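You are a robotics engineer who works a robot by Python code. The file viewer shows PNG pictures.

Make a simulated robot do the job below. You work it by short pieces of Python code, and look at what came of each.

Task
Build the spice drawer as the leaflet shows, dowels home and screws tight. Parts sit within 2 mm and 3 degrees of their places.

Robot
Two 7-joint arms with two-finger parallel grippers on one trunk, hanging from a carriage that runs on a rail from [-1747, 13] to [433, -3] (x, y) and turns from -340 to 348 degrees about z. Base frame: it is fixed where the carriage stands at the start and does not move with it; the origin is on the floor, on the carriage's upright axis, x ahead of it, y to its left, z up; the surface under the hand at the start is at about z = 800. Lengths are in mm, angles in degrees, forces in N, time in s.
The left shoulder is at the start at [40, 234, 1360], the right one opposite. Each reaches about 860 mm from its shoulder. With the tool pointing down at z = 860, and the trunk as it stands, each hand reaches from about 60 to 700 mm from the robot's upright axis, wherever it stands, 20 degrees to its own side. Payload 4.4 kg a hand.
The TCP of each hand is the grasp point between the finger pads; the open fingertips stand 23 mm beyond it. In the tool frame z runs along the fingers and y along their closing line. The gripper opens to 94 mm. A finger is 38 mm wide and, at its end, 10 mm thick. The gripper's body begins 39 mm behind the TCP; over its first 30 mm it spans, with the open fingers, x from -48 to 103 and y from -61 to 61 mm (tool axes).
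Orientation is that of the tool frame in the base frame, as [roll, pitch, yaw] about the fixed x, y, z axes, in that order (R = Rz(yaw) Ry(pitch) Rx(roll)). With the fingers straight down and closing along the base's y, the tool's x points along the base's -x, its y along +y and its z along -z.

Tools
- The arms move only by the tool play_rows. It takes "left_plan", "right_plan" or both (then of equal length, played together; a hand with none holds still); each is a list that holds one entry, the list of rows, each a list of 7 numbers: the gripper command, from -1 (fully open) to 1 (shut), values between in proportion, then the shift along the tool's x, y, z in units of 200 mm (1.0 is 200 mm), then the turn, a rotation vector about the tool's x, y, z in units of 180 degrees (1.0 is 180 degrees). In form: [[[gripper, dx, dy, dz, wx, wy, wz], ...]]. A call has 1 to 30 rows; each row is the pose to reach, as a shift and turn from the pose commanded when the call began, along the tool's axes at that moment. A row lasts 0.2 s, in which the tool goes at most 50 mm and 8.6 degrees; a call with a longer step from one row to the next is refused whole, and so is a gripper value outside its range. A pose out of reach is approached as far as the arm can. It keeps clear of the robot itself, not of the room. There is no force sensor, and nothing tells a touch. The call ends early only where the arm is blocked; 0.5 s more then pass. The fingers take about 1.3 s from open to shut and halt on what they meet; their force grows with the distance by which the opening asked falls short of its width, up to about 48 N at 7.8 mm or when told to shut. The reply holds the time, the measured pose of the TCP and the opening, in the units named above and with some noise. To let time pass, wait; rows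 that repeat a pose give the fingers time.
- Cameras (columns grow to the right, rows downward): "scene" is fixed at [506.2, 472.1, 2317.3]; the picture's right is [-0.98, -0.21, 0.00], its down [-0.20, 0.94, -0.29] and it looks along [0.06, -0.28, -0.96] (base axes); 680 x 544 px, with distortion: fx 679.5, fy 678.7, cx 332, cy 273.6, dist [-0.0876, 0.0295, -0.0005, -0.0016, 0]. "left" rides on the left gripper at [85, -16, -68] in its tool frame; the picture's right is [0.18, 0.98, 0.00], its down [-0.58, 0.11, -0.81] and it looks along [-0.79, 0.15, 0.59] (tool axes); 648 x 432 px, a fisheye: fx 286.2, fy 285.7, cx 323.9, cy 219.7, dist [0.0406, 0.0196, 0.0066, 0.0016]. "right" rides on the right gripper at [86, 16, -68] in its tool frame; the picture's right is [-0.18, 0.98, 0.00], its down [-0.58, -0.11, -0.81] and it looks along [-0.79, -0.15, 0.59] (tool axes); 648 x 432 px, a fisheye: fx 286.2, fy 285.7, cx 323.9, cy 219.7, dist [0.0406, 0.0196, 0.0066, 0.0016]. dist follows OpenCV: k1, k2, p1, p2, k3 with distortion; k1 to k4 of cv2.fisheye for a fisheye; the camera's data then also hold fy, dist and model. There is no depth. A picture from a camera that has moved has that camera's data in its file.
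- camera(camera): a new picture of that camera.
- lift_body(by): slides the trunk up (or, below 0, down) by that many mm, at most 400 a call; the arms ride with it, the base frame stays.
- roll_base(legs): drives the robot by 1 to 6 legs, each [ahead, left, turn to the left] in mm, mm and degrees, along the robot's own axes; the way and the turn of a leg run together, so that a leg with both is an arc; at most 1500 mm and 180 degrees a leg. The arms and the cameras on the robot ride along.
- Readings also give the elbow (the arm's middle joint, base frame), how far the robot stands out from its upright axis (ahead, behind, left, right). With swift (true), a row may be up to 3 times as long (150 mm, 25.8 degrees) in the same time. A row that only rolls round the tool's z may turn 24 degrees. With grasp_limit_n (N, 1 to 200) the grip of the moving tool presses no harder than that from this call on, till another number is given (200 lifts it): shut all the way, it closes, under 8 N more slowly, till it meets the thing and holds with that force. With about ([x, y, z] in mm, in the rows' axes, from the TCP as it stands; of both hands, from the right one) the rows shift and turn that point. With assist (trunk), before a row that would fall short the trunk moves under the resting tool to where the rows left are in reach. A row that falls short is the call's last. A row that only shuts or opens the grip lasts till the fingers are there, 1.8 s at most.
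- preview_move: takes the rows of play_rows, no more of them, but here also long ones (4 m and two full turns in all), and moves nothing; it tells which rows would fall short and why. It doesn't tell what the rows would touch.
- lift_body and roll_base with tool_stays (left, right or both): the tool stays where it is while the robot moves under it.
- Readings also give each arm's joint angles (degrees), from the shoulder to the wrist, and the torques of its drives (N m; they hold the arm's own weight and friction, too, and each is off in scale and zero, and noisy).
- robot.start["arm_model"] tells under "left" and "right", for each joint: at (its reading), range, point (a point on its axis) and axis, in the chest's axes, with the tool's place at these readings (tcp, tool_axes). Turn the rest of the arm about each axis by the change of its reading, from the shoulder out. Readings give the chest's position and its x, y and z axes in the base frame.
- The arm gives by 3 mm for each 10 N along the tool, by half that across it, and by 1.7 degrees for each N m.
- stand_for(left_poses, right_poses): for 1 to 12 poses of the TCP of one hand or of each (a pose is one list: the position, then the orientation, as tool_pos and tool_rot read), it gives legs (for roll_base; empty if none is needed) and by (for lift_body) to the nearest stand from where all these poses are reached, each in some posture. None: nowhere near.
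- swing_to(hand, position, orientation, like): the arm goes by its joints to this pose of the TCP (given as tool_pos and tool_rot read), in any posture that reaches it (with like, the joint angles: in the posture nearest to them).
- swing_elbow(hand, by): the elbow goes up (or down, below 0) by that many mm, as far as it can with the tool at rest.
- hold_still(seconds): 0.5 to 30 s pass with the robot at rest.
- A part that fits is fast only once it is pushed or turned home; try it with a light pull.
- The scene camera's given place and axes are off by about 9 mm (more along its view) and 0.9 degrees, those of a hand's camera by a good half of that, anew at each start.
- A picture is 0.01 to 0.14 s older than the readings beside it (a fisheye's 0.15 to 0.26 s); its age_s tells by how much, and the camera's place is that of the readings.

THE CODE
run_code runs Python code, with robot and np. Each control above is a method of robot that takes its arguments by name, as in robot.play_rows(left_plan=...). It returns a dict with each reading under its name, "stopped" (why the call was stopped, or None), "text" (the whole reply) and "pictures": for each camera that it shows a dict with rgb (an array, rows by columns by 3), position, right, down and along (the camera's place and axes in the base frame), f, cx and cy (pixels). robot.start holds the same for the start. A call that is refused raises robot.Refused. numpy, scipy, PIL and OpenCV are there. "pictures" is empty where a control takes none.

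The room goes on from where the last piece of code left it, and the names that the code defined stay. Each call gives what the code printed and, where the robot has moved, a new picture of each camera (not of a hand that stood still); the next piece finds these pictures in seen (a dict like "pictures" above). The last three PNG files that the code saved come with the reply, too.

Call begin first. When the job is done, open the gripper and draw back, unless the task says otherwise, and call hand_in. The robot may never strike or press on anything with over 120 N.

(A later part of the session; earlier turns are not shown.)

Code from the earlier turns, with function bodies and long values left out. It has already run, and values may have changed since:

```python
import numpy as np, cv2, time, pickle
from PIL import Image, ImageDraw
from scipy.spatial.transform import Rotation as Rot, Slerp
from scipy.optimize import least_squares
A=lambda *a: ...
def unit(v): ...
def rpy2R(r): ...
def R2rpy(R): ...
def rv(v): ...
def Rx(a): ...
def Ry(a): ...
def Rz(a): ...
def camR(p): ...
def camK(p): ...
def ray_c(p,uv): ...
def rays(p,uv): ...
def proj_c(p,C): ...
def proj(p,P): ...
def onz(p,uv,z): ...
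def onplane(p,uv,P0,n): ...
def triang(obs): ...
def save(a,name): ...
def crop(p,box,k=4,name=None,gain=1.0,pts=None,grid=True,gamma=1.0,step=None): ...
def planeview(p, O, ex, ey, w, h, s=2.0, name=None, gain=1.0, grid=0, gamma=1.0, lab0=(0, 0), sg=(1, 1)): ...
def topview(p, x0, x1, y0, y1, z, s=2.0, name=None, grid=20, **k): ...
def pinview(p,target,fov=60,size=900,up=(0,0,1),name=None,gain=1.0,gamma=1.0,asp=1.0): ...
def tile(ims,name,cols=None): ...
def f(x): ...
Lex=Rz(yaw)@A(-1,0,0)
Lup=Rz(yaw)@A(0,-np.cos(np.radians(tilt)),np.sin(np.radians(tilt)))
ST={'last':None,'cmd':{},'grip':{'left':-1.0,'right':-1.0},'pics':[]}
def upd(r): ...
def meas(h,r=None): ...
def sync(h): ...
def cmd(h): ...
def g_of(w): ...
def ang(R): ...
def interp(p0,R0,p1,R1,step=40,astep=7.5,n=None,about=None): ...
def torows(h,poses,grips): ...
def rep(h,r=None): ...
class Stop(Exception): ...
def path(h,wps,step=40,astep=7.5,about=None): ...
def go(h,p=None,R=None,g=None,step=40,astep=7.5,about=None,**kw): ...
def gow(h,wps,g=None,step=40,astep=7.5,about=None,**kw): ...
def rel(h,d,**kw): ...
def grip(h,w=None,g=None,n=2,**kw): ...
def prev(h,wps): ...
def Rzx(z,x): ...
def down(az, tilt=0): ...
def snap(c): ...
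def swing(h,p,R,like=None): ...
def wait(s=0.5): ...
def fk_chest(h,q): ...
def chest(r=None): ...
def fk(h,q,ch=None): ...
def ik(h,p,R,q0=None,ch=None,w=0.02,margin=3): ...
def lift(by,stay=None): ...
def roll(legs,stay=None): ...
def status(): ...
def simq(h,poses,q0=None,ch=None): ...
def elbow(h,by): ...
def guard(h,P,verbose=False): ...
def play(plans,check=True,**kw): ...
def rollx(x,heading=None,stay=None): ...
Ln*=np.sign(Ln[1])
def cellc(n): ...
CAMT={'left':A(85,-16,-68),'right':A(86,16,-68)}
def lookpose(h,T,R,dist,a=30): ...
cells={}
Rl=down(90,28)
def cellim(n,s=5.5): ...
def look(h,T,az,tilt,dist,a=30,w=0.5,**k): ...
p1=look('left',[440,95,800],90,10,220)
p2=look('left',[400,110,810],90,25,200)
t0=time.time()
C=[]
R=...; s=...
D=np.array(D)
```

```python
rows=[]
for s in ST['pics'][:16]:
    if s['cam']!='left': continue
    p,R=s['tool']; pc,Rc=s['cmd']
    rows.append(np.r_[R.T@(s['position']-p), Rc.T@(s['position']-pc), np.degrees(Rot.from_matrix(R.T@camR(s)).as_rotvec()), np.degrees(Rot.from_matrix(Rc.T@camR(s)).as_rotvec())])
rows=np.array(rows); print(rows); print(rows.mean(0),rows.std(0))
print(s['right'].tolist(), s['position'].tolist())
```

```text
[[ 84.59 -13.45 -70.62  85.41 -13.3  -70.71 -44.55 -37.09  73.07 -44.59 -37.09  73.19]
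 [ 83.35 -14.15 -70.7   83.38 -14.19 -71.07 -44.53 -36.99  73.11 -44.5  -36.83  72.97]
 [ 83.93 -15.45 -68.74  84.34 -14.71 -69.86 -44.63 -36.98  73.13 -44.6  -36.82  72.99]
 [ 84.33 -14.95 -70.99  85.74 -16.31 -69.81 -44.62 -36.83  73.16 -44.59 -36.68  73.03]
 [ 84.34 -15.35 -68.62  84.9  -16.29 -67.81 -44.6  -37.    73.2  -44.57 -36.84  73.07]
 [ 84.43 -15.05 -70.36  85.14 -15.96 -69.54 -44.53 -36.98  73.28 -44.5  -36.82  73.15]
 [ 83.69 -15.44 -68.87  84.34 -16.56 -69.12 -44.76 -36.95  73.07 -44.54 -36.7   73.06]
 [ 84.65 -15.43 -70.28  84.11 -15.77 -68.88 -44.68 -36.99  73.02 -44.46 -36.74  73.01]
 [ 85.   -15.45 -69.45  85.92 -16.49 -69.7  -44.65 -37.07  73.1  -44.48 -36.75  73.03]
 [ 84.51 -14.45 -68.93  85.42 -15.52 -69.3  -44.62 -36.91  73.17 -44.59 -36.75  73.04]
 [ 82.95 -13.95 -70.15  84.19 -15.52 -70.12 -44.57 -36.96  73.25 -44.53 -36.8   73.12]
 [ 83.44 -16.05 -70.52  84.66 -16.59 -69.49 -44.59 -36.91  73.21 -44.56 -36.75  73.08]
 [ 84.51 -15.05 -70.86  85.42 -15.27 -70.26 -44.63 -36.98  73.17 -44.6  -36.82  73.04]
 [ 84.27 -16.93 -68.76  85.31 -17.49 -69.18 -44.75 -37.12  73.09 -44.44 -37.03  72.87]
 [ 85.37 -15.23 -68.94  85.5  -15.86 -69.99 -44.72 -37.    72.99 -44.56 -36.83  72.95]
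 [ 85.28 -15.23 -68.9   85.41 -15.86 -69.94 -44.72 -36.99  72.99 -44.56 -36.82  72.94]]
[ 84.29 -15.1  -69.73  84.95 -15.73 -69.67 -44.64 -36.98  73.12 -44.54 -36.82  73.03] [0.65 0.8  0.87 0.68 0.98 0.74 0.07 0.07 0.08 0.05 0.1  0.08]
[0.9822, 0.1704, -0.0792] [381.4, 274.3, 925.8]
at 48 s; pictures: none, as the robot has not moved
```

```python
gow('left',[([560,160,980],down(110,0))])
CAL={'left':[]}
T=A(672,90,820)
for az,tilt,dist,a in [(110,0,260,30),(80,-10,230,35),(60,5,260,32),(130,-15,230,33),(160,-5,260,35),(195,-15,250,30),(215,0,280,36),(180,10,300,40),(140,10,230,30),(105,-20,300,38)]:
    try:
        CAL['left'].append(look('left',T,az,tilt,dist,a)); rep('left')
    except Stop as e: print(e)
tile([Image.fromarray(p['rgb']) for p in CAL['left']],'a.png',3)
tile([topview(p,510,830,-40,220,822,1.8,gain=1.5) for p in CAL['left']],'b.png',3)
```

```text
left t=49.3 pos [558.3 159.8 980.1] err [-1.7 -0.2  0.1] rerr [ 0.09  0.03 -0.3 ] open 93.9 q [57, 30, -106, 115, 49, -76, 10] 
left t=51.5 pos [647.2 128.6 974.3] err [-1.75 -0.29 -1.88] rerr [-0.   0.  -0.4] open 93.9 q [59, 20, -103, 98, 57, -73, 1] 
left t=53.5 pos [666.8 115.8 943.3] err [-0.94 -0.07 -2.22] rerr [ 0.08 -0.11 -0.12] open 93.9 q [62, 11, -111, 88, 56, -75, -24] 
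left t=55.2 pos [693.3 152.7 965. ] err [-2.76  1.42 -1.29] rerr [ 0.04 -0.14  0.01] open 93.9 q [66, 18, -109, 88, 70, -62, -59] 
left t=58.2 pos [659.5  90.7 949.6] err [-2.8   0.74 -0.32] rerr [ 0.15  0.13 -0.3 ] open 93.9 q [58, 6, -104, 81, 64, -85, 18] 
left t=60.2 pos [619.   96.  968.2] err [-1.47 -0.08 -0.52] rerr [ 0.  -0.  -0.2] open 93.9 q [53, 16, -98, 98, 56, -81, 52] 
left t=62.1 pos [672.4  84.3 972.3] err [-1.6   1.45 -0.44] rerr [0.23 0.27 0.02] open 93.9 q [51, 11, -88, 82, 67, -85, 71] 
left t=63.8 pos [615.   33.5 975.6] err [-1.11  0.69 -1.55] rerr [ 0.   0.  -0.1] open 93.9 q [46, 10, -92, 97, 46, -87, 109] 
left t=65.7 pos [538.2  71.  959.1] err [-1.17  1.04 -0.13] rerr [-0.   0.2  0.1] open 93.9 q [48, 18, -108, 113, 31, -82, 92] 
left t=67.9 pos [629.7 120.4 942.4] err [ 0.85  1.44 -0.81] rerr [0.27 0.17 0.12] open 93.9 q [63, 20, -116, 101, 47, -57, 44] 
left t=70.2 pos [ 643.2  119.5 1009.2] err [-1.72  0.03 -1.25] rerr [0.19 0.05 0.3 ] open 93.9 q [77, 5, -122, 96, 74, -79, 8]
at 70 s; pictures: scene, left, a.png, b.png
```

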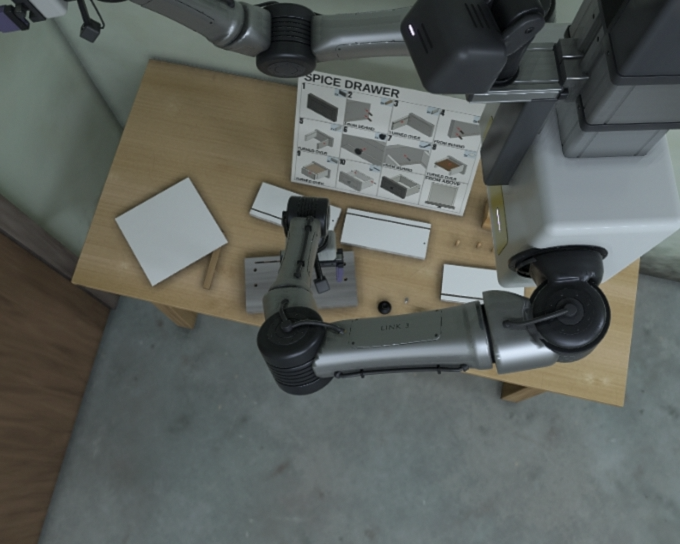

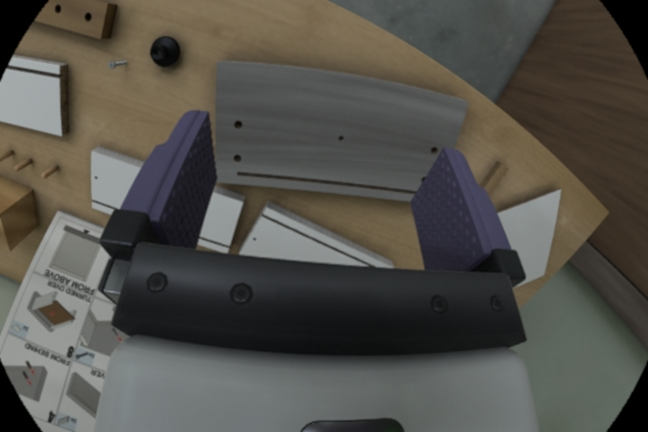

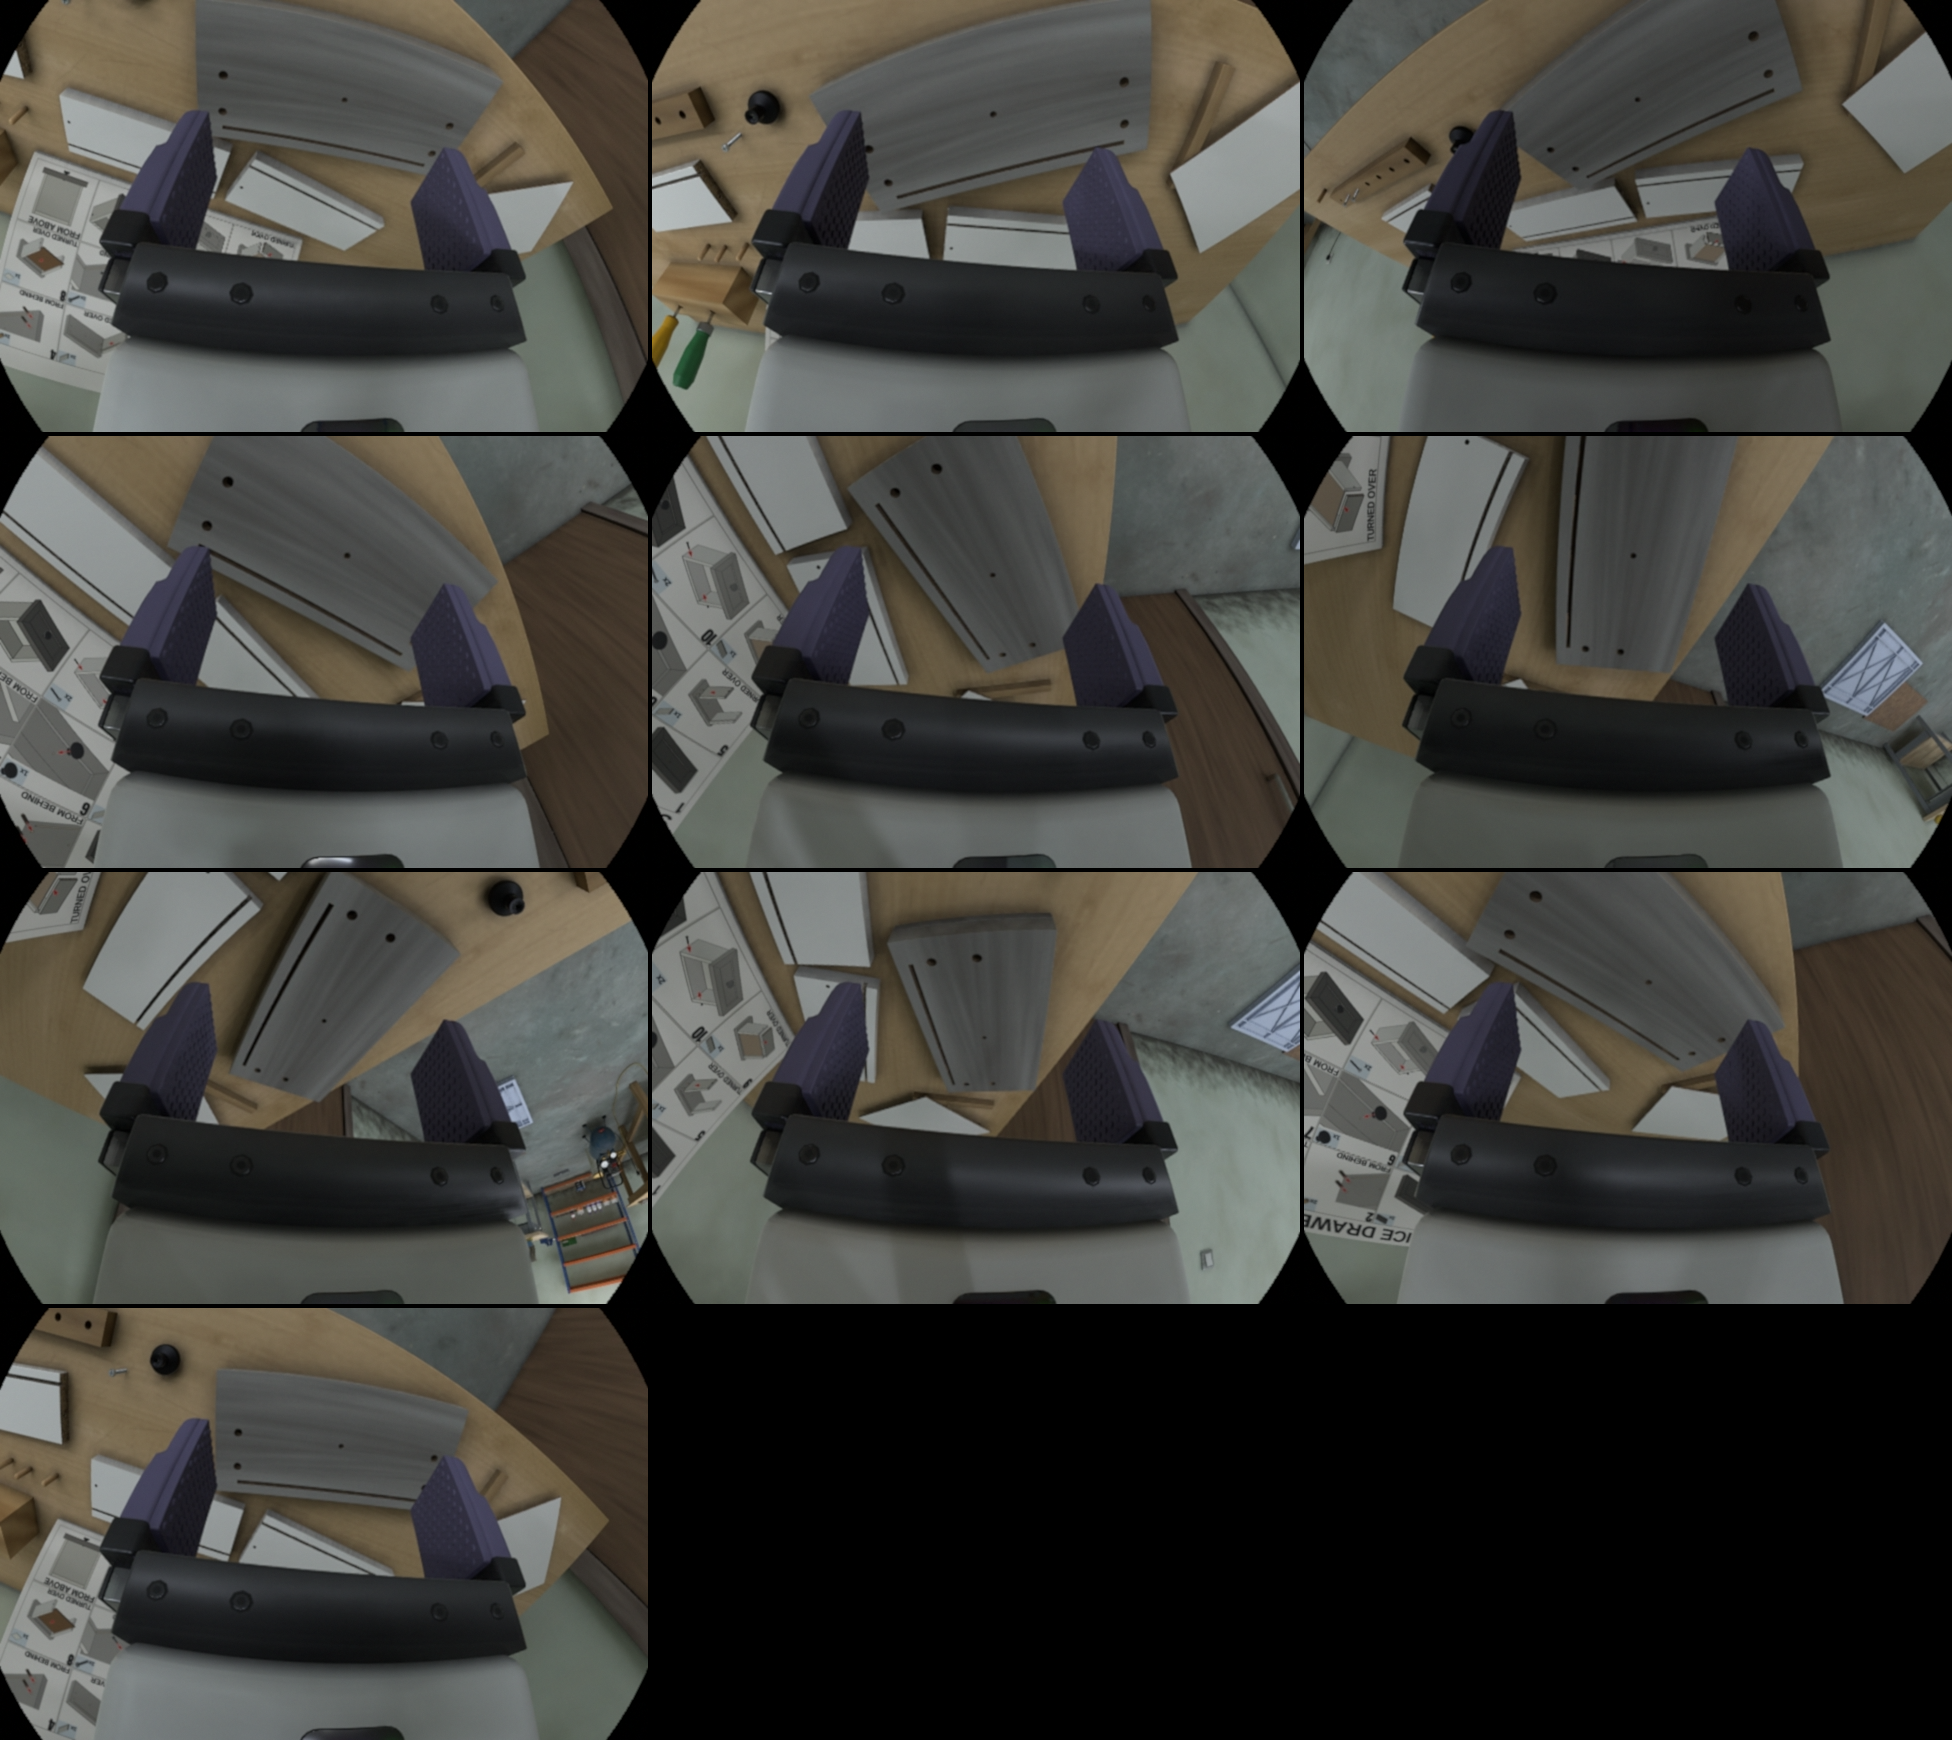

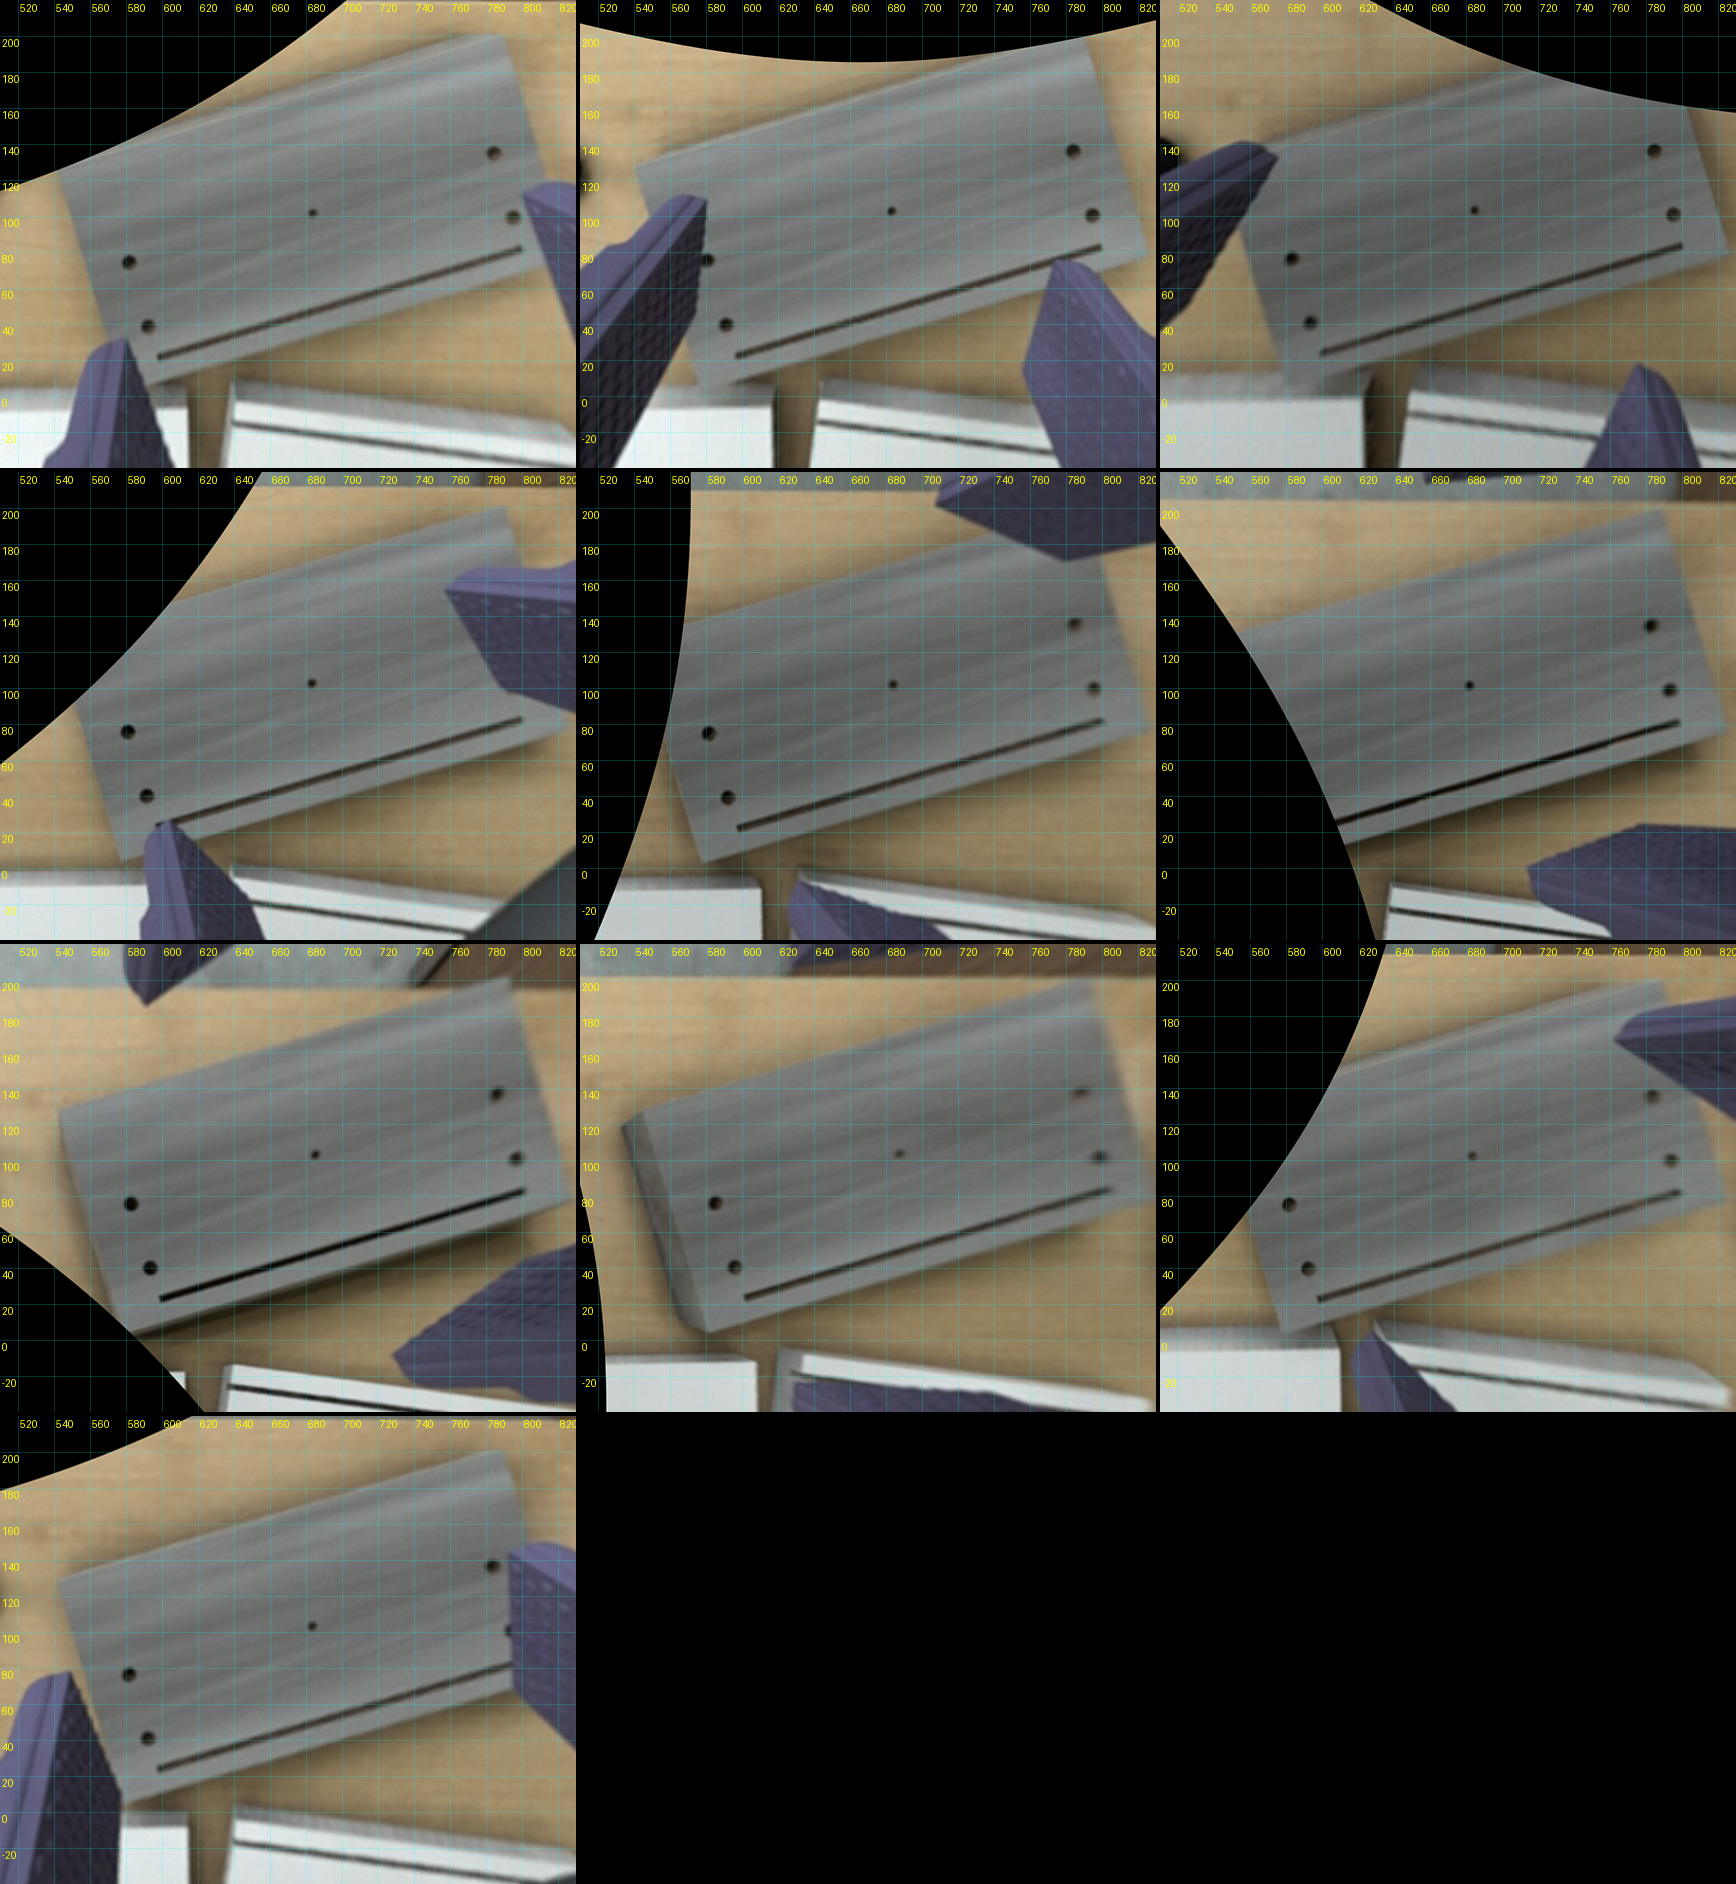

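```python
lib6=r'''
from scipy.ndimage import map_coordinates, gaussian_filter
def gray(p):
    if 'g' not in p: p['g']=p['rgb'].astype(float).mean(2)
    return p['g']
def samp(p,P,img=None):
    P=np.asarray(P,float); uv=proj(p,P.reshape(-1,3))
    return map_coordinates(gray(p) if img is None else img,[uv[:,1],uv[:,0]],order=1,mode='nearest').reshape(P.shape[:-1])
def basis(n):
    n=unit(n); a=unit(np.cross(n,[0,1,0]) if abs(n[1])<0.9 else np.cross(n,[1,0,0])); return a,np.cross(n,a)
def hole(p,C,r,n=(0,0,1),search=4,sign=1,img=None):
    # centre of a dark round hole near C on the plane (C,n); returns point, radius, rms, contrast
    a,b=basis(n); C=A(C)
    s=np.arange(-search-2*r,search+2*r+.01,0.25); I,J=np.meshgrid(s,s)
    V=sign*samp(p,C+I[...,None]*a+J[...,None]*b,img)
    Dg=gaussian_filter(V,r*0.6*4)-gaussian_filter(V,r*1.5*4); Dg[np.hypot(I,J)>search]=1e9
    k=np.unravel_index(Dg.argmin(),Dg.shape); C=C+I[k]*a+J[k]*b
    th=np.linspace(0,2*np.pi,36,endpoint=False); dirs=np.cos(th)[:,None]*a+np.sin(th)[:,None]*b
    rr=np.arange(0.0,r+3.5,0.05)
    for it in range(4):
        V=sign*samp(p,C+dirs[:,None,:]*rr[None,:,None],img)
        i0=np.argmin(abs(rr-max(r-2.0,r*0.3))); out=V[:,rr>r+2.3].mean(1); inn=V[:,i0]
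        f=np.clip((out[:,None]-V[:,i0:])/np.maximum(out-inn,1)[:,None],0,1)
        f[:,rr[i0:]>r+2.3]=0
        re=rr[i0]+f.sum(1)*0.05
        w=np.clip(out-inn,1,25)
        M=np.c_[np.ones(36),np.cos(th),np.sin(th)]
        x=np.linalg.lstsq(M*w[:,None],re*w,rcond=None)[0]
        C=C+x[1]*a+x[2]*b
    return C,x[0],float(np.sqrt(np.mean((M@x-re)**2))),float(np.median(out-inn))
GM={}
def gripmask(p):
    rgb=p['rgb'].astype(float); return (rgb[...,2]>rgb[...,1]*1.15+3)
'''
open('lib6.py','w').write(lib6); exec(lib6)
FH=A([[581.5,75.5,822],[592,40,822],[784.5,136,822],[795,100.5,822],[683.5,103,822]]); FR=[4,4,4,4,2.3]
RH=onz(p2,[[321,89],[254,79],[189,74],[130,72]],820); print(RH)
obs=[]
for i,p in enumerate(CAL['left']):
    m=cv2.dilate(gripmask(p).astype(np.uint8),np.ones((9,9)))
    for j in range(5):
        uv=proj(p,FH[j])[0]
        if not(8<uv[0]<640 and 8<uv[1]<235) or m[int(uv[1]),int(uv[0])]: continue
        C,r,e,c=hole(p,FH[j],FR[j])
        print(i,j,C[:2],'r%.2f e%.2f c%.0f'%(r,e,c))
        if e<0.5 and c>10: obs.append((i,j,proj(p,C)[0]))
```

```text
[[394.89 137.54 820.  ]
 [355.79 138.47 820.  ]
 [316.61 138.37 820.  ]
 [277.31 138.61 820.  ]]
0 0 [581.49  74.55] r3.80 e0.10 c60
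0 1 [592.16  38.67] r3.87 e0.05 c54
0 2 [784.21 134.81] r4.02 e0.08 c41
0 3 [794.89  99.18] r4.00 e0.04 c46
0 4 [683.56 101.8 ] r2.27 e0.06 c45
1 0 [580.94  75.51] r3.55 e0.21 c51
1 1 [591.01  39.57] r3.83 e0.07 c58
1 2 [783.79 136.25] r3.97 e0.05 c50
1 3 [794.47 100.45] r3.97 e0.07 c57
1 4 [682.91 102.9 ] r2.28 e0.08 c56
2 0 [582.98  76.34] r3.76 e0.14 c45
2 1 [593.54  40.84] r3.82 e0.14 c40
2 2 [784.37 136.38] r3.93 e0.08 c41
2 3 [795.05 100.91] r3.95 e0.05 c45
2 4 [684.59 103.43] r2.25 e0.08 c43
3 0 [580.75  75.87] r3.89 e0.08 c64
3 1 [591.37  40.14] r3.96 e0.06 c59
3 4 [683.02 102.87] r2.28 e0.06 c55
4 0 [581.36  74.93] r3.87 e0.07 c56
4 1 [591.94  39.16] r3.91 e0.08 c50
4 2 [784.56 135.24] r3.96 e0.12 c28
4 3 [795.31  99.49] r3.96 e0.05 c36
4 4 [683.64 102.07] r2.27 e0.06 c45
5 2 [782.8  134.68] r3.79 e0.13 c49
5 3 [793.19  98.96] r3.82 e0.11 c54
5 4 [681.66 101.59] r2.28 e0.04 c52
6 0 [582.55  75.86] r3.89 e0.05 c65
6 1 [593.29  40.19] r3.94 e0.05 c62
6 2 [785.95 136.68] r3.88 e0.17 c40
6 3 [796.87 100.79] r3.96 e0.13 c46
6 4 [685.01 103.23] r2.28 e0.07 c52
7 0 [585.05  76.34] r3.82 e0.12 c54
7 1 [595.9   40.58] r3.95 e0.06 c47
7 2 [787.95 137.43] r3.93 e0.28 c19
7 3 [798.44 101.41] r4.05 e0.20 c30
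7 4 [687.35 103.72] r2.43 e0.13 c30
8 0 [581.45  75.47] r3.93 e0.12 c49
8 1 [592.23  39.67] r4.05 e0.05 c42
8 2 [783.25 135.18] r4.11 e0.11 c30
8 3 [793.66  99.8 ] r3.91 e0.11 c35
8 4 [683.24 102.45] r2.42 e0.06 c31
9 0 [581.48  76.43] r3.86 e0.10 c58
9 1 [592.1   40.94] r3.93 e0.05 c56
9 2 [783.54 136.54] r3.90 e0.07 c44
9 4 [683.32 103.48] r2.33 e0.10 c47
at 70 s; pictures: none, as the robot has not moved
```

```python
NOM={}
def nomfrom(h):
    s=robot.start['pictures'][h]; p,R=meas(h,robot.start)
    return R.T@(s['position']-p), R.T@camR(s)
def nomR(h):
    sg=1 if h=='left' else -1
    az=np.radians(10.6)
    return None
print(nomfrom('left'),nomfrom('right'))
def ba(pics,obs,X0,src,free=False,verbose=True):
    def base(p):
        if src=='cam': return p['position'],camR(p)
        P,R=p[src]; return P+R@CAMT[p['cam']],R@NR
    B=[base(p) for p in pics]
    n=len(X0)
    def f(x):
        X=x[6:6+3*n].reshape(-1,3); res=[]
        for i,j,uv in obs:
            P,R=B[i]; 
            if free: d=x[6+3*n+6*i:6+3*n+6*i+6]; P=P+d[:3]; R=rv(d[3:])@R
            P2=P+R@x[:3]; R2=R@rv(x[3:6])
            res.append((proj_c(pics[i],(X[j]-P2)@R2)[0]-uv)/0.15)
        res=np.concatenate(res)
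        if free: res=np.r_[res,(x[6+3*n:].reshape(-1,6)/A(.5,.5,.5,.08,.08,.08)).ravel()]
        return res
    x0=np.r_[np.zeros(6),X0.ravel(),np.zeros(6*len(pics) if free else 0)]
    r=least_squares(f,x0)
    print(src,'rms px',np.sqrt(np.mean(r.fun[:2*len(obs)]**2))*.15,'mount',r.x[:6])
    if verbose: print(r.x[6:6+3*n].reshape(-1,3))
    if free: print(r.x[6+3*n:].reshape(-1,6))
    return r
NR=nomfrom('left')[1]
for src in ('cam','tool','cmd'): r=ba(CAL['left'],obs,FH,src)
```

```text
(array([ 83.65, -17.15, -69.95]), array([[ 0.18, -0.58, -0.79],
       [ 0.98,  0.11,  0.15],
       [ 0.  , -0.81,  0.59]])) (array([ 86.13,  15.75, -69.2 ]), array([[-0.18, -0.58, -0.79],
       [ 0.98, -0.11, -0.15],
       [-0.  , -0.81,  0.59]]))
cam rms px 0.6036532554907169 mount [ 1.39  1.47  5.29  0.25 -0.33  0.2 ]
[[584.53  76.51 826.01]
 [594.61  41.91 826.15]
 [781.42 133.62 825.3 ]
 [791.63  98.87 825.19]
 [683.51 102.13 825.7 ]]
tool rms px 0.8115687455853843 mount [-0.46  4.99 -0.46  0.1   0.34 -0.37]
[[583.14  75.59 827.41]
 [593.87  40.72 827.73]
 [781.43 136.77 827.  ]
 [792.26 101.83 826.87]
 [682.96 103.23 827.19]]
cmd rms px 0.43521267454016127 mount [ 1.68  3.56  2.32  0.16 -0.32 -0.08]
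[[584.96  75.5  827.01]
 [595.3   40.75 827.36]
 [783.11 134.12 825.99]
 [793.58  99.25 825.99]
 [684.78 101.82 826.31]]
at 70 s; pictures: none, as the robot has not moved
```

```python
ch=chest()
rows=[]
for s in CAL['left']:
    p,R=s['tool']; pc,Rc=s['cmd']; pf,Rf,_=fk('left',s['q'],(A(276.5,-1.1,1438),Rz(15.1)))
    Rk=camR(s)@NR.T; pk=s['position']-Rk@CAMT['left']
    rows.append(np.r_[p-pc,pk-pc,pf-pc,[np.degrees(Rot.from_matrix(X@Rc.T).as_rotvec()) for X in (R,Rk,Rf)][0],np.degrees(Rot.from_matrix(Rk@Rc.T).as_rotvec()),np.degrees(Rot.from_matrix(Rf@Rc.T).as_rotvec())])
rows=np.array(rows); print(rows); print(rows.mean(0)); print(rows.std(0))
r=ba(CAL['left'],obs,FH,'cmd',free=True)
```

```text
[[-1.75 -0.29 -1.88 -0.85 -0.83  1.12 -1.8   1.2  -2.16 -0.    0.   -0.4  -0.03  0.05 -0.27  0.12  0.23 -0.26]
 [-0.94 -0.07 -2.22 -1.66 -0.34  1.02 -1.68  1.17 -1.26  0.08 -0.11 -0.12 -0.05  0.02 -0.05  0.05 -0.08 -0.05]
 [-2.76  1.42 -1.29 -0.23  0.41  0.68 -1.91  0.13 -1.53  0.04 -0.14  0.01 -0.02 -0.05 -0.12  0.   -0.12 -0.16]
 [-2.8   0.74 -0.32 -1.04 -1.15  1.15 -2.29  1.1  -0.37  0.15  0.13 -0.3   0.26 -0.14 -0.38  0.21  0.04 -0.2 ]
 [-1.47 -0.08 -0.52 -1.34 -0.59  1.76 -2.04  1.37 -2.34  0.   -0.   -0.2   0.   -0.09 -0.29  0.06  0.05 -0.14]
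 [-1.6   1.45 -0.44 -1.4   0.79  1.37 -2.72  1.99 -2.31  0.23  0.27  0.02  0.3   0.08 -0.27  0.28  0.33 -0.04]
 [-1.11  0.69 -1.55 -0.91 -0.46  2.67 -1.78  0.98 -0.98  0.    0.   -0.1   0.09 -0.12 -0.01 -0.01 -0.06  0.06]
 [-1.17  1.04 -0.13 -0.22  1.33  1.23 -1.95  2.23 -2.18 -0.    0.2   0.1   0.17  0.05  0.08  0.11  0.24  0.2 ]
 [ 0.85  1.44 -0.81 -0.95  0.87  0.55 -2.01  1.43 -1.12  0.27  0.17  0.12  0.1   0.03 -0.15  0.16  0.14 -0.01]
 [-1.72  0.03 -1.25 -1.05 -0.17  0.94 -2.15  0.96 -2.01  0.19  0.05  0.3   0.03  0.03  0.    0.08  0.04  0.14]]
[-1.45  0.64 -1.04 -0.96 -0.01  1.25 -2.03  1.26 -1.63  0.1   0.06 -0.06  0.08 -0.01 -0.15  0.1   0.08 -0.05]
[0.97 0.66 0.67 0.44 0.78 0.57 0.29 0.55 0.64 0.1  0.13 0.2  0.12 0.07 0.14 0.09 0.14 0.14]
cmd rms px 0.07114265611236155 mount [ 1.09  2.93  2.28 -0.01 -0.27  0.19]
[[584.95  75.59 826.76]
 [595.2   40.79 827.09]
 [783.02 133.79 826.62]
 [793.37  98.92 826.59]
 [684.7  101.76 826.62]]
[[-0.1  -0.29 -0.47 -0.    0.03 -0.07]
 [ 0.13 -0.03  0.02  0.    0.    0.02]
 [ 0.07  0.01  0.44 -0.03 -0.    0.  ]
 [-0.21 -0.06  0.21 -0.   -0.   -0.11]
 [-0.08 -0.45  0.02 -0.04 -0.01 -0.1 ]
 [ 0.05  0.77 -0.21  0.07  0.04 -0.  ]
 [ 0.08 -0.58  0.14 -0.03 -0.07  0.05]
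 [ 0.16  0.39 -0.4   0.    0.05  0.06]
 [-0.11  0.1   0.13  0.01  0.    0.08]
 [ 0.02  0.14  0.11  0.    0.01  0.08]]
at 70 s; pictures: none, as the robot has not moved
```

```python
lib7=r'''
def setpose(p,src='cmd'):
    h=p['cam']; P,R=p[src] if isinstance(src,str) else src; t,Rm=MOUNT[h]
    if 'pos0' not in p: p['pos0']=p['position'].copy(); p['R0']=camR(p)
    Rc=R@Rm; p['position']=P+R@t; p['right'],p['down'],p['along']=Rc.T; return p
_snap0=snap
def snap(c,n=1,src='cmd'):
    p=_snap0(c)
    if n>1:
        acc=p['rgb'].astype(float)
        for i in range(n-1): acc+=robot.camera(camera=c)['pictures'][c]['rgb']
        p['g']=acc.mean(2)/n; p['rgb']=(acc/n+.5).astype(np.uint8)
    if c!='scene':
        p['tq']=ST['last'][c+'_joint torques']; p['ch']=chest(); setpose(p,src)
    return p
def look(h,T,az,tilt,dist,a=30,w=0.5,n=1,**k):
    R=down(az,tilt); tp=lookpose(h,A(T),R,dist,a)
    go(h,tp,R,quiet=True,**k); wait(w); return snap(h,n)
def recmd(h,pics):
    # move my book-kept commanded frame onto the mean of the readings of these pictures
    dR=Rot.from_matrix(np.array([p['tool'][1]@p['cmd'][1].T for p in pics])).mean().as_matrix()
    c=np.mean([p['cmd'][0] for p in pics],0); m=np.mean([p['tool'][0] for p in pics],0)
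    F=lambda P,R:(m+dR@(P-c),dR@R)
    for p in pics: p['cmd']=F(*p['cmd']); setpose(p)
    ST['cmd'][h]=F(*ST['cmd'][h]); print('recmd',m-c,np.degrees(Rot.from_matrix(dR).as_rotvec()))
'''
open('lib7.py','w').write(lib7); exec(lib7)
x=r.x
NRs={h:nomfrom(h)[1] for h in ('left','right')}
MOUNT={'left':(CAMT['left']+NR@x[:3],NR@rv(x[3:6])),'right':(CAMT['right'].copy(),NRs['right'])}
print(MOUNT['left'])
for p in CAL['left']+[p1,p2]: setpose(p)
SV=[]
for T,az,tilt,dist in [([720,-60,815],100,-10,230),([720,-60,815],150,0,230),([520,-60,815],100,-10,230),([500,-60,815],60,5,230)]:
    SV.append(look('left',T,az,tilt,dist,33)); rep('left')
tile([Image.fromarray(p['rgb']) for p in SV],'a.png',2)
```

```text
(array([ 81.69, -14.27, -69.01]), array([[ 0.18, -0.58, -0.79],
       [ 0.98,  0.11,  0.14],
       [ 0.  , -0.81,  0.59]]))
left t=72.2 pos [708.7 -42.6 943.3] err [-0.92  1.46 -0.59] rerr [ 0.24  0.34 -0.15] open 93.9 q [62, -17, -116, 57, 73, -72, -10] 
left t=74.7 pos [679.7 -46.5 937.7] err [-2.27  0.15 -1.19] rerr [ 0.19  0.12 -0.1 ] open 93.9 q [58, -9, -109, 69, 63, -68, 44] 
left t=77.1 pos [508.5 -42.8 943.3] err [-1.12  1.26 -0.59] rerr [-0.08 -0.11 -0.42] open 93.9 q [57, -10, -122, 94, 58, -80, 24] 
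left t=79.1 pos [517.  -11.7 936. ] err [-1.67  1.04  1.04] rerr [ 0.1   0.17 -0.12] open 93.9 q [64, -3, -128, 101, 55, -59, -14]
at 79 s; pictures: scene, left, a.png
```

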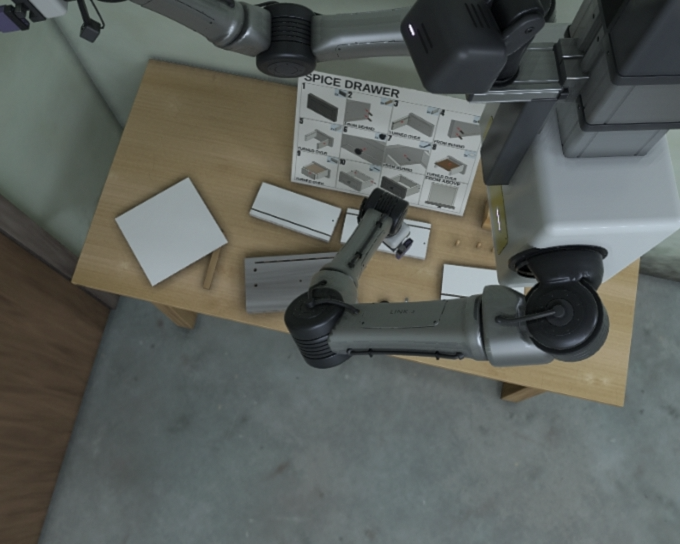

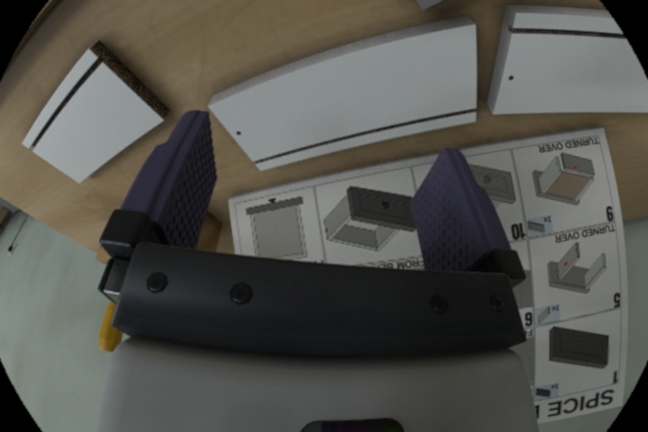

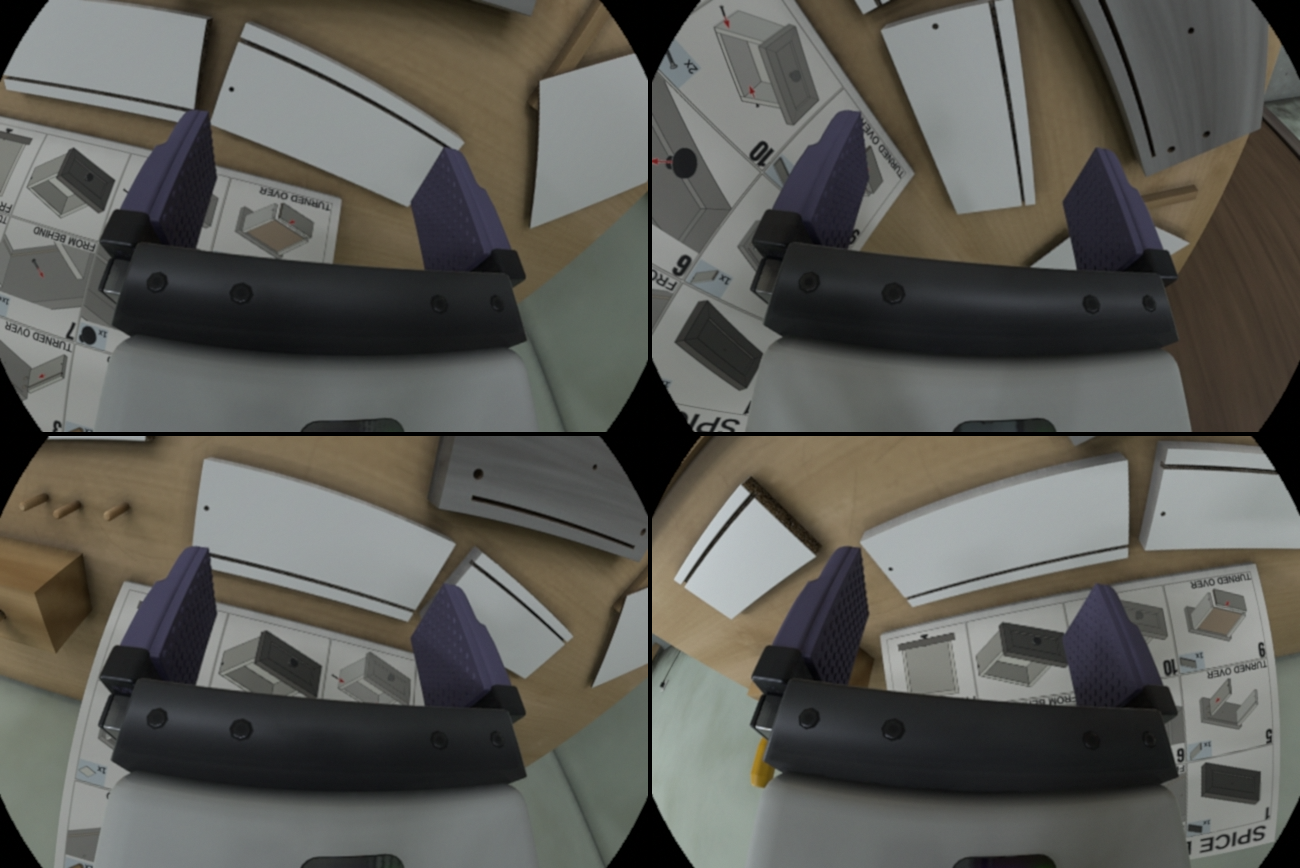

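```python
lib8=r'''
def occ(p):
    if 'occ' in p: return p['occ']
    if p['cam']=='scene': p['occ']=np.zeros(p['rgb'].shape[:2],bool); return p['occ']
    a=cv2.GaussianBlur(p['rgb'].astype(np.float32),(0,0),1.2)
    m=((a[...,2]>a[...,1]*1.2+2)&(a[...,0]>a[...,1]*0.97)).astype(np.uint8)
    m=cv2.morphologyEx(m,cv2.MORPH_OPEN,np.ones((3,3)))
    poly=[[95,432],[98,235],[108,205],[150,208],[150,240],[480,268],[490,246],[528,248],[530,432]] if p['cam']=='left' else [[70,432],[82,268],[120,266],[125,298],[490,272],[500,228],[550,226],[566,275],[552,432]]
    cv2.fillPoly(m,[np.array(poly,np.int32)],1)
    i,j=np.meshgrid(np.arange(648),np.arange(432)); m[np.hypot(i-323.9,j-219.7)>335]=1
    p['occ']=cv2.dilate(m,np.ones((7,7)))>0; return p['occ']
def findedges(p,segs,rng=5,sp=4,minc=5,img=None,trim=0.06):
    # segs: list of (A,B,mode) ; mode 0 any edge, +1/-1 signed, 'd' dark line. returns (seg idx, t, uv)
    out=[]; g=gray(p) if img is None else img; m=occ(p); Hh,Ww=g.shape
    for k,sg in enumerate(segs):
        if sg is None: continue
        Aa,B,mode=sg[:3]
        t=np.linspace(trim,1-trim,40); uv=proj(p,Aa+t[:,None]*(B-Aa)); L=np.linalg.norm(np.diff(uv,axis=0),axis=1).sum()
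        t=np.linspace(trim,1-trim,int(np.clip(L/sp,2,60)))
        uv=proj(p,Aa+t[:,None]*(B-Aa)); tg=proj(p,Aa+(t[:,None]+.001)*(B-Aa))-uv; tg/=np.linalg.norm(tg,axis=1)[:,None]; nn=np.c_[-tg[:,1],tg[:,0]]
        s=np.arange(-rng-2,rng+2.01,0.25)
        for ti,u,tt,n in zip(t,uv,tg,nn):
            if not(3<u[0]<Ww-4 and 3<u[1]<Hh-4) or m[int(u[1]),int(u[0])]: continue
            Q=u+s[:,None,None]*n+np.array([-1.5,0,1.5])[None,:,None]*tt
            v=map_coordinates(g,[Q[...,1],Q[...,0]],order=1,mode='nearest').mean(1)
            if mode=='d': d=gaussian_filter(v,5,order=2,mode='nearest')*16*2
            else:
                d=gaussian_filter(v,3,order=1,mode='nearest')*4
                if mode==0: d=abs(d)
                else:
                    # mode = a 3D direction that points to the brighter side
                    b=proj(p,Aa+ti*(B-Aa)+unit(mode)*0.5)[0]-u; d=d*np.sign(b@n)
            i=8+np.argmax(d[8:-8])
            if d[i]<minc/2.5 or i==8 or i==len(d)-9: continue
            o=0.5*(d[i-1]-d[i+1])/(d[i-1]-2*d[i]+d[i+1])
            out.append((k,ti,u+(s[i]+o*.25)*n))
    return out
def fit(pics,model,x0,rngs=(6,3,2),prior=None,minc=5,img=None,verbose=True,sp=4,trim=0.06):
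    # model(x,p)-> list of segments
    x=A(x0).copy(); xp=x.copy()
    for rng in rngs:
        E=[findedges(p,model(x,p),rng,sp,minc,img(p) if img else None,trim) for p in pics]
        E=[(np.array([e[0] for e in ed],int),np.array([e[1] for e in ed]),np.array([e[2] for e in ed])) for ed in E]
        xs=x.copy()
        def f(x):
            res=[]
            for p,(k,t,uv) in zip(pics,E):
                if not len(k): continue
                S=model(x,p); S0_=model(xs,p); S=[a if a is not None else b for a,b in zip(S,S0_)]
                Aa=np.array([S[i][0] for i in k]); B=np.array([S[i][1] for i in k])
                u=proj(p,Aa+t[:,None]*(B-Aa)); tg=proj(p,Aa+(t[:,None]+.001)*(B-Aa))-u; tg/=np.linalg.norm(tg,axis=1)[:,None]
                res.append((uv-u)[:,0]*-tg[:,1]+(uv-u)[:,1]*tg[:,0])
            if prior is not None: res.append((x-xp)/A(prior)*0.5)
            return np.concatenate(res)
        r=least_squares(f,x,loss='soft_l1',f_scale=0.4); x=r.x
    n=sum(len(e[0]) for e in E)
    if verbose: print('fit',x,'n',n,'med px %.2f'%np.median(abs(r.fun[:n])))
    fit.E=E; fit.r=r
    return x
def overlay(p,segs,k=2.5,name=None,box=None,gain=1.4,pts=None,gamma=1.0):
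    P=np.concatenate([proj(p,s[0]+np.linspace(0,1,max(3,int(np.linalg.norm(s[1]-s[0])/3)))[:,None]*(s[1]-s[0])) for s in segs if s is not None])
    if box is None:
        Hh,Ww=p['rgb'].shape[:2]
        box=(max(0,P[:,0].min()-20),max(0,P[:,1].min()-20),min(Ww,P[:,0].max()+20),min(Hh,P[:,1].max()+20))
    box=[int(round(v)) for v in box]
    im=crop(p,box,k,gain=gain,gamma=gamma); d=ImageDraw.Draw(im)
    for u,v in P:
        X=(u-box[0]+.5)*k;Y=(v-box[1]+.5)*k; d.rectangle([X-.6,Y-.6,X+.6,Y+.6],fill=(255,0,0))
    if pts is not None:
        for u,v in pts:
            X=(u-box[0]+.5)*k;Y=(v-box[1]+.5)*k; d.rectangle([X-.6,Y-.6,X+.6,Y+.6],fill=(0,255,0))
    if name: im.save(name)
    return im
def boxsegs(p,O,R,lo,hi,sil_only=True,mode=0):
    # visible edges of a box; sil_only: only the outline
    segs=[]; c=R.T@(p['position']-O); lo=A(lo); hi=A(hi)
    for ax in range(3):
        a,b=[i for i in range(3) if i!=ax]
        for sa in (0,1):
            for sb in (0,1):
                va=(c[a]>hi[a]) if sa else (c[a]<lo[a]); vb=(c[b]>hi[b]) if sb else (c[b]<lo[b])
                P=lo.copy(); P[a]=(lo,hi)[sa][a]; P[b]=(lo,hi)[sb][b]; Q=P.copy(); Q[ax]=hi[ax]
                ok=(va!=vb) if sil_only else (va or vb)
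                segs.append((O+R@P,O+R@Q,mode) if ok else None)
    return segs
'''
open('lib8.py','w').write(lib8); exec(lib8)
tile([topview(p,380,860,-130,30,816,1.9,gain=1.3) for p in SV],'a.png',2)
```

```text
at 79 s; pictures: a.png
```

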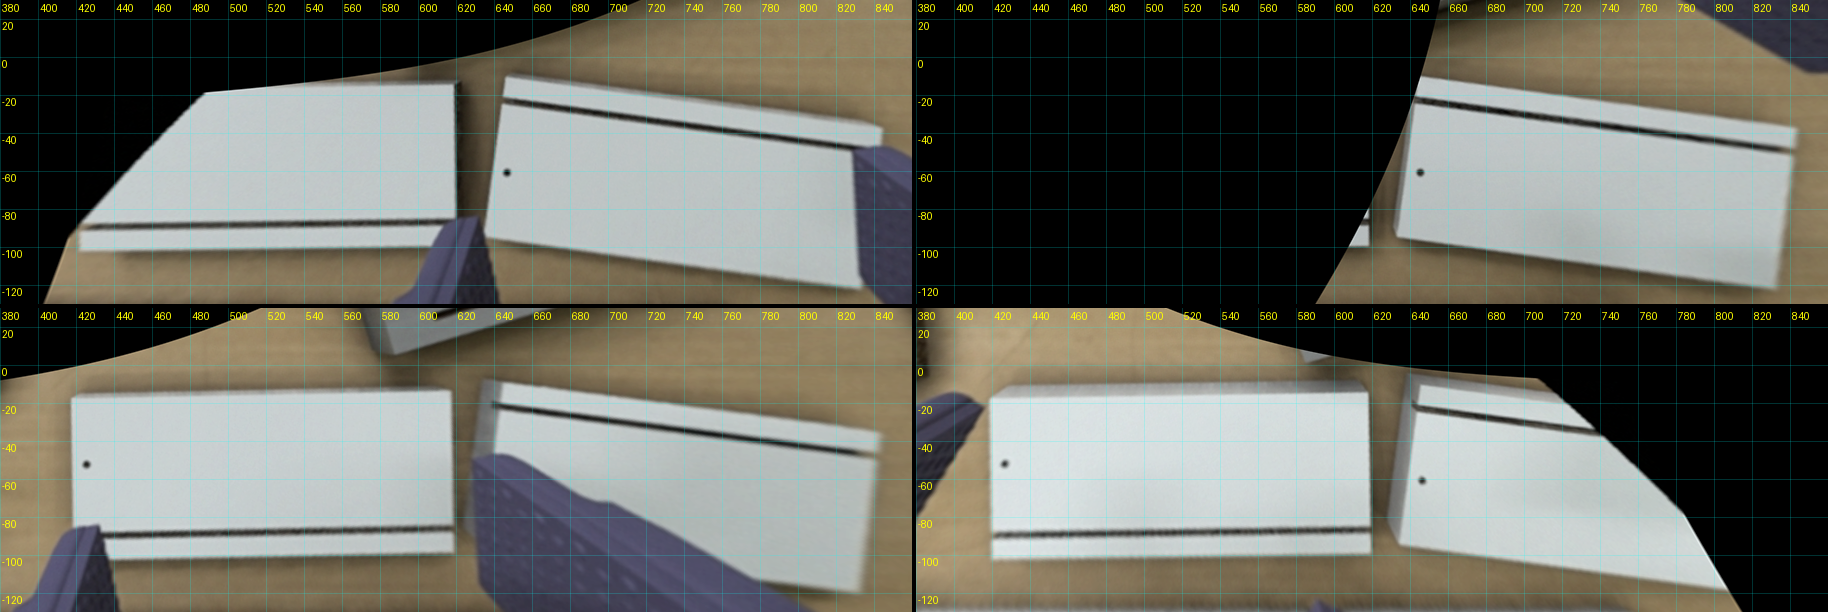

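```python
def side_model(sg):
    def m(x,p):
        O=A(x[0],x[1],x[2]); R=Rz(x[3]); L,Wd,gy=x[4:7]
        c=[O+R@A(a*L/2,b*Wd/2,0) for a,b in [(-1,-1),(1,-1),(1,1),(-1,1)]]
        S=[(c[i],c[(i+1)%4],O-(c[i]+c[(i+1)%4])/2) for i in range(4)]
        S.append((O+R@A(-L/2,sg*(Wd/2-gy),0),O+R@A(L/2,sg*(Wd/2-gy),0),'d'))
        return S
    return m
blue=lambda p:p['rgb'][...,2].astype(float)
xA=fit(SV,side_model(-1),[518.5,-57.5,816,0.9,200,85,12.5],(4,2,2),img=blue)
xB=fit(SV,side_model(1),[739.5,-66,816,-7.8,200,85,12.5],(4,2,2),img=blue)
def front_model(x,p):
    O=A(x[:3]); R=Rz(x[3]); L,Wd,gy,gl=x[4:8]
    S=boxsegs(p,O,R,[-L/2,-Wd/2,-26],[L/2,Wd/2,0])
    S.append((O+R@A(-gl,gy,0),O+R@A(gl,gy,0),'d')); return S
def br(p): a=p['rgb'].astype(float); return (a[...,2]-a[...,0])*2
xF=fit(CAL['left'],front_model,[684.7,101.8,826.6,16.4,252,126,-49,103],(4,2,2),img=br)
FH=r.x[6:21].reshape(5,3); print((FH-A(xF[:3]))@Rz(xF[3]))
for w in [([400,0,960],down(100,0)),([300,-10,940],down(90,0))]: prev('left',[w])
```

```text
Traceback (most recent call last):
  File "code23", line 11, in <module>
    xA=fit(SV,side_model(-1),[518.5,-57.5,816,0.9,200,85,12.5],(4,2,2),img=blue)
ValueError: The truth value of an array with more than one element is ambiguous. Use a.any() or a.all()
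at 79 s; pictures: none, as the robot has not moved
```

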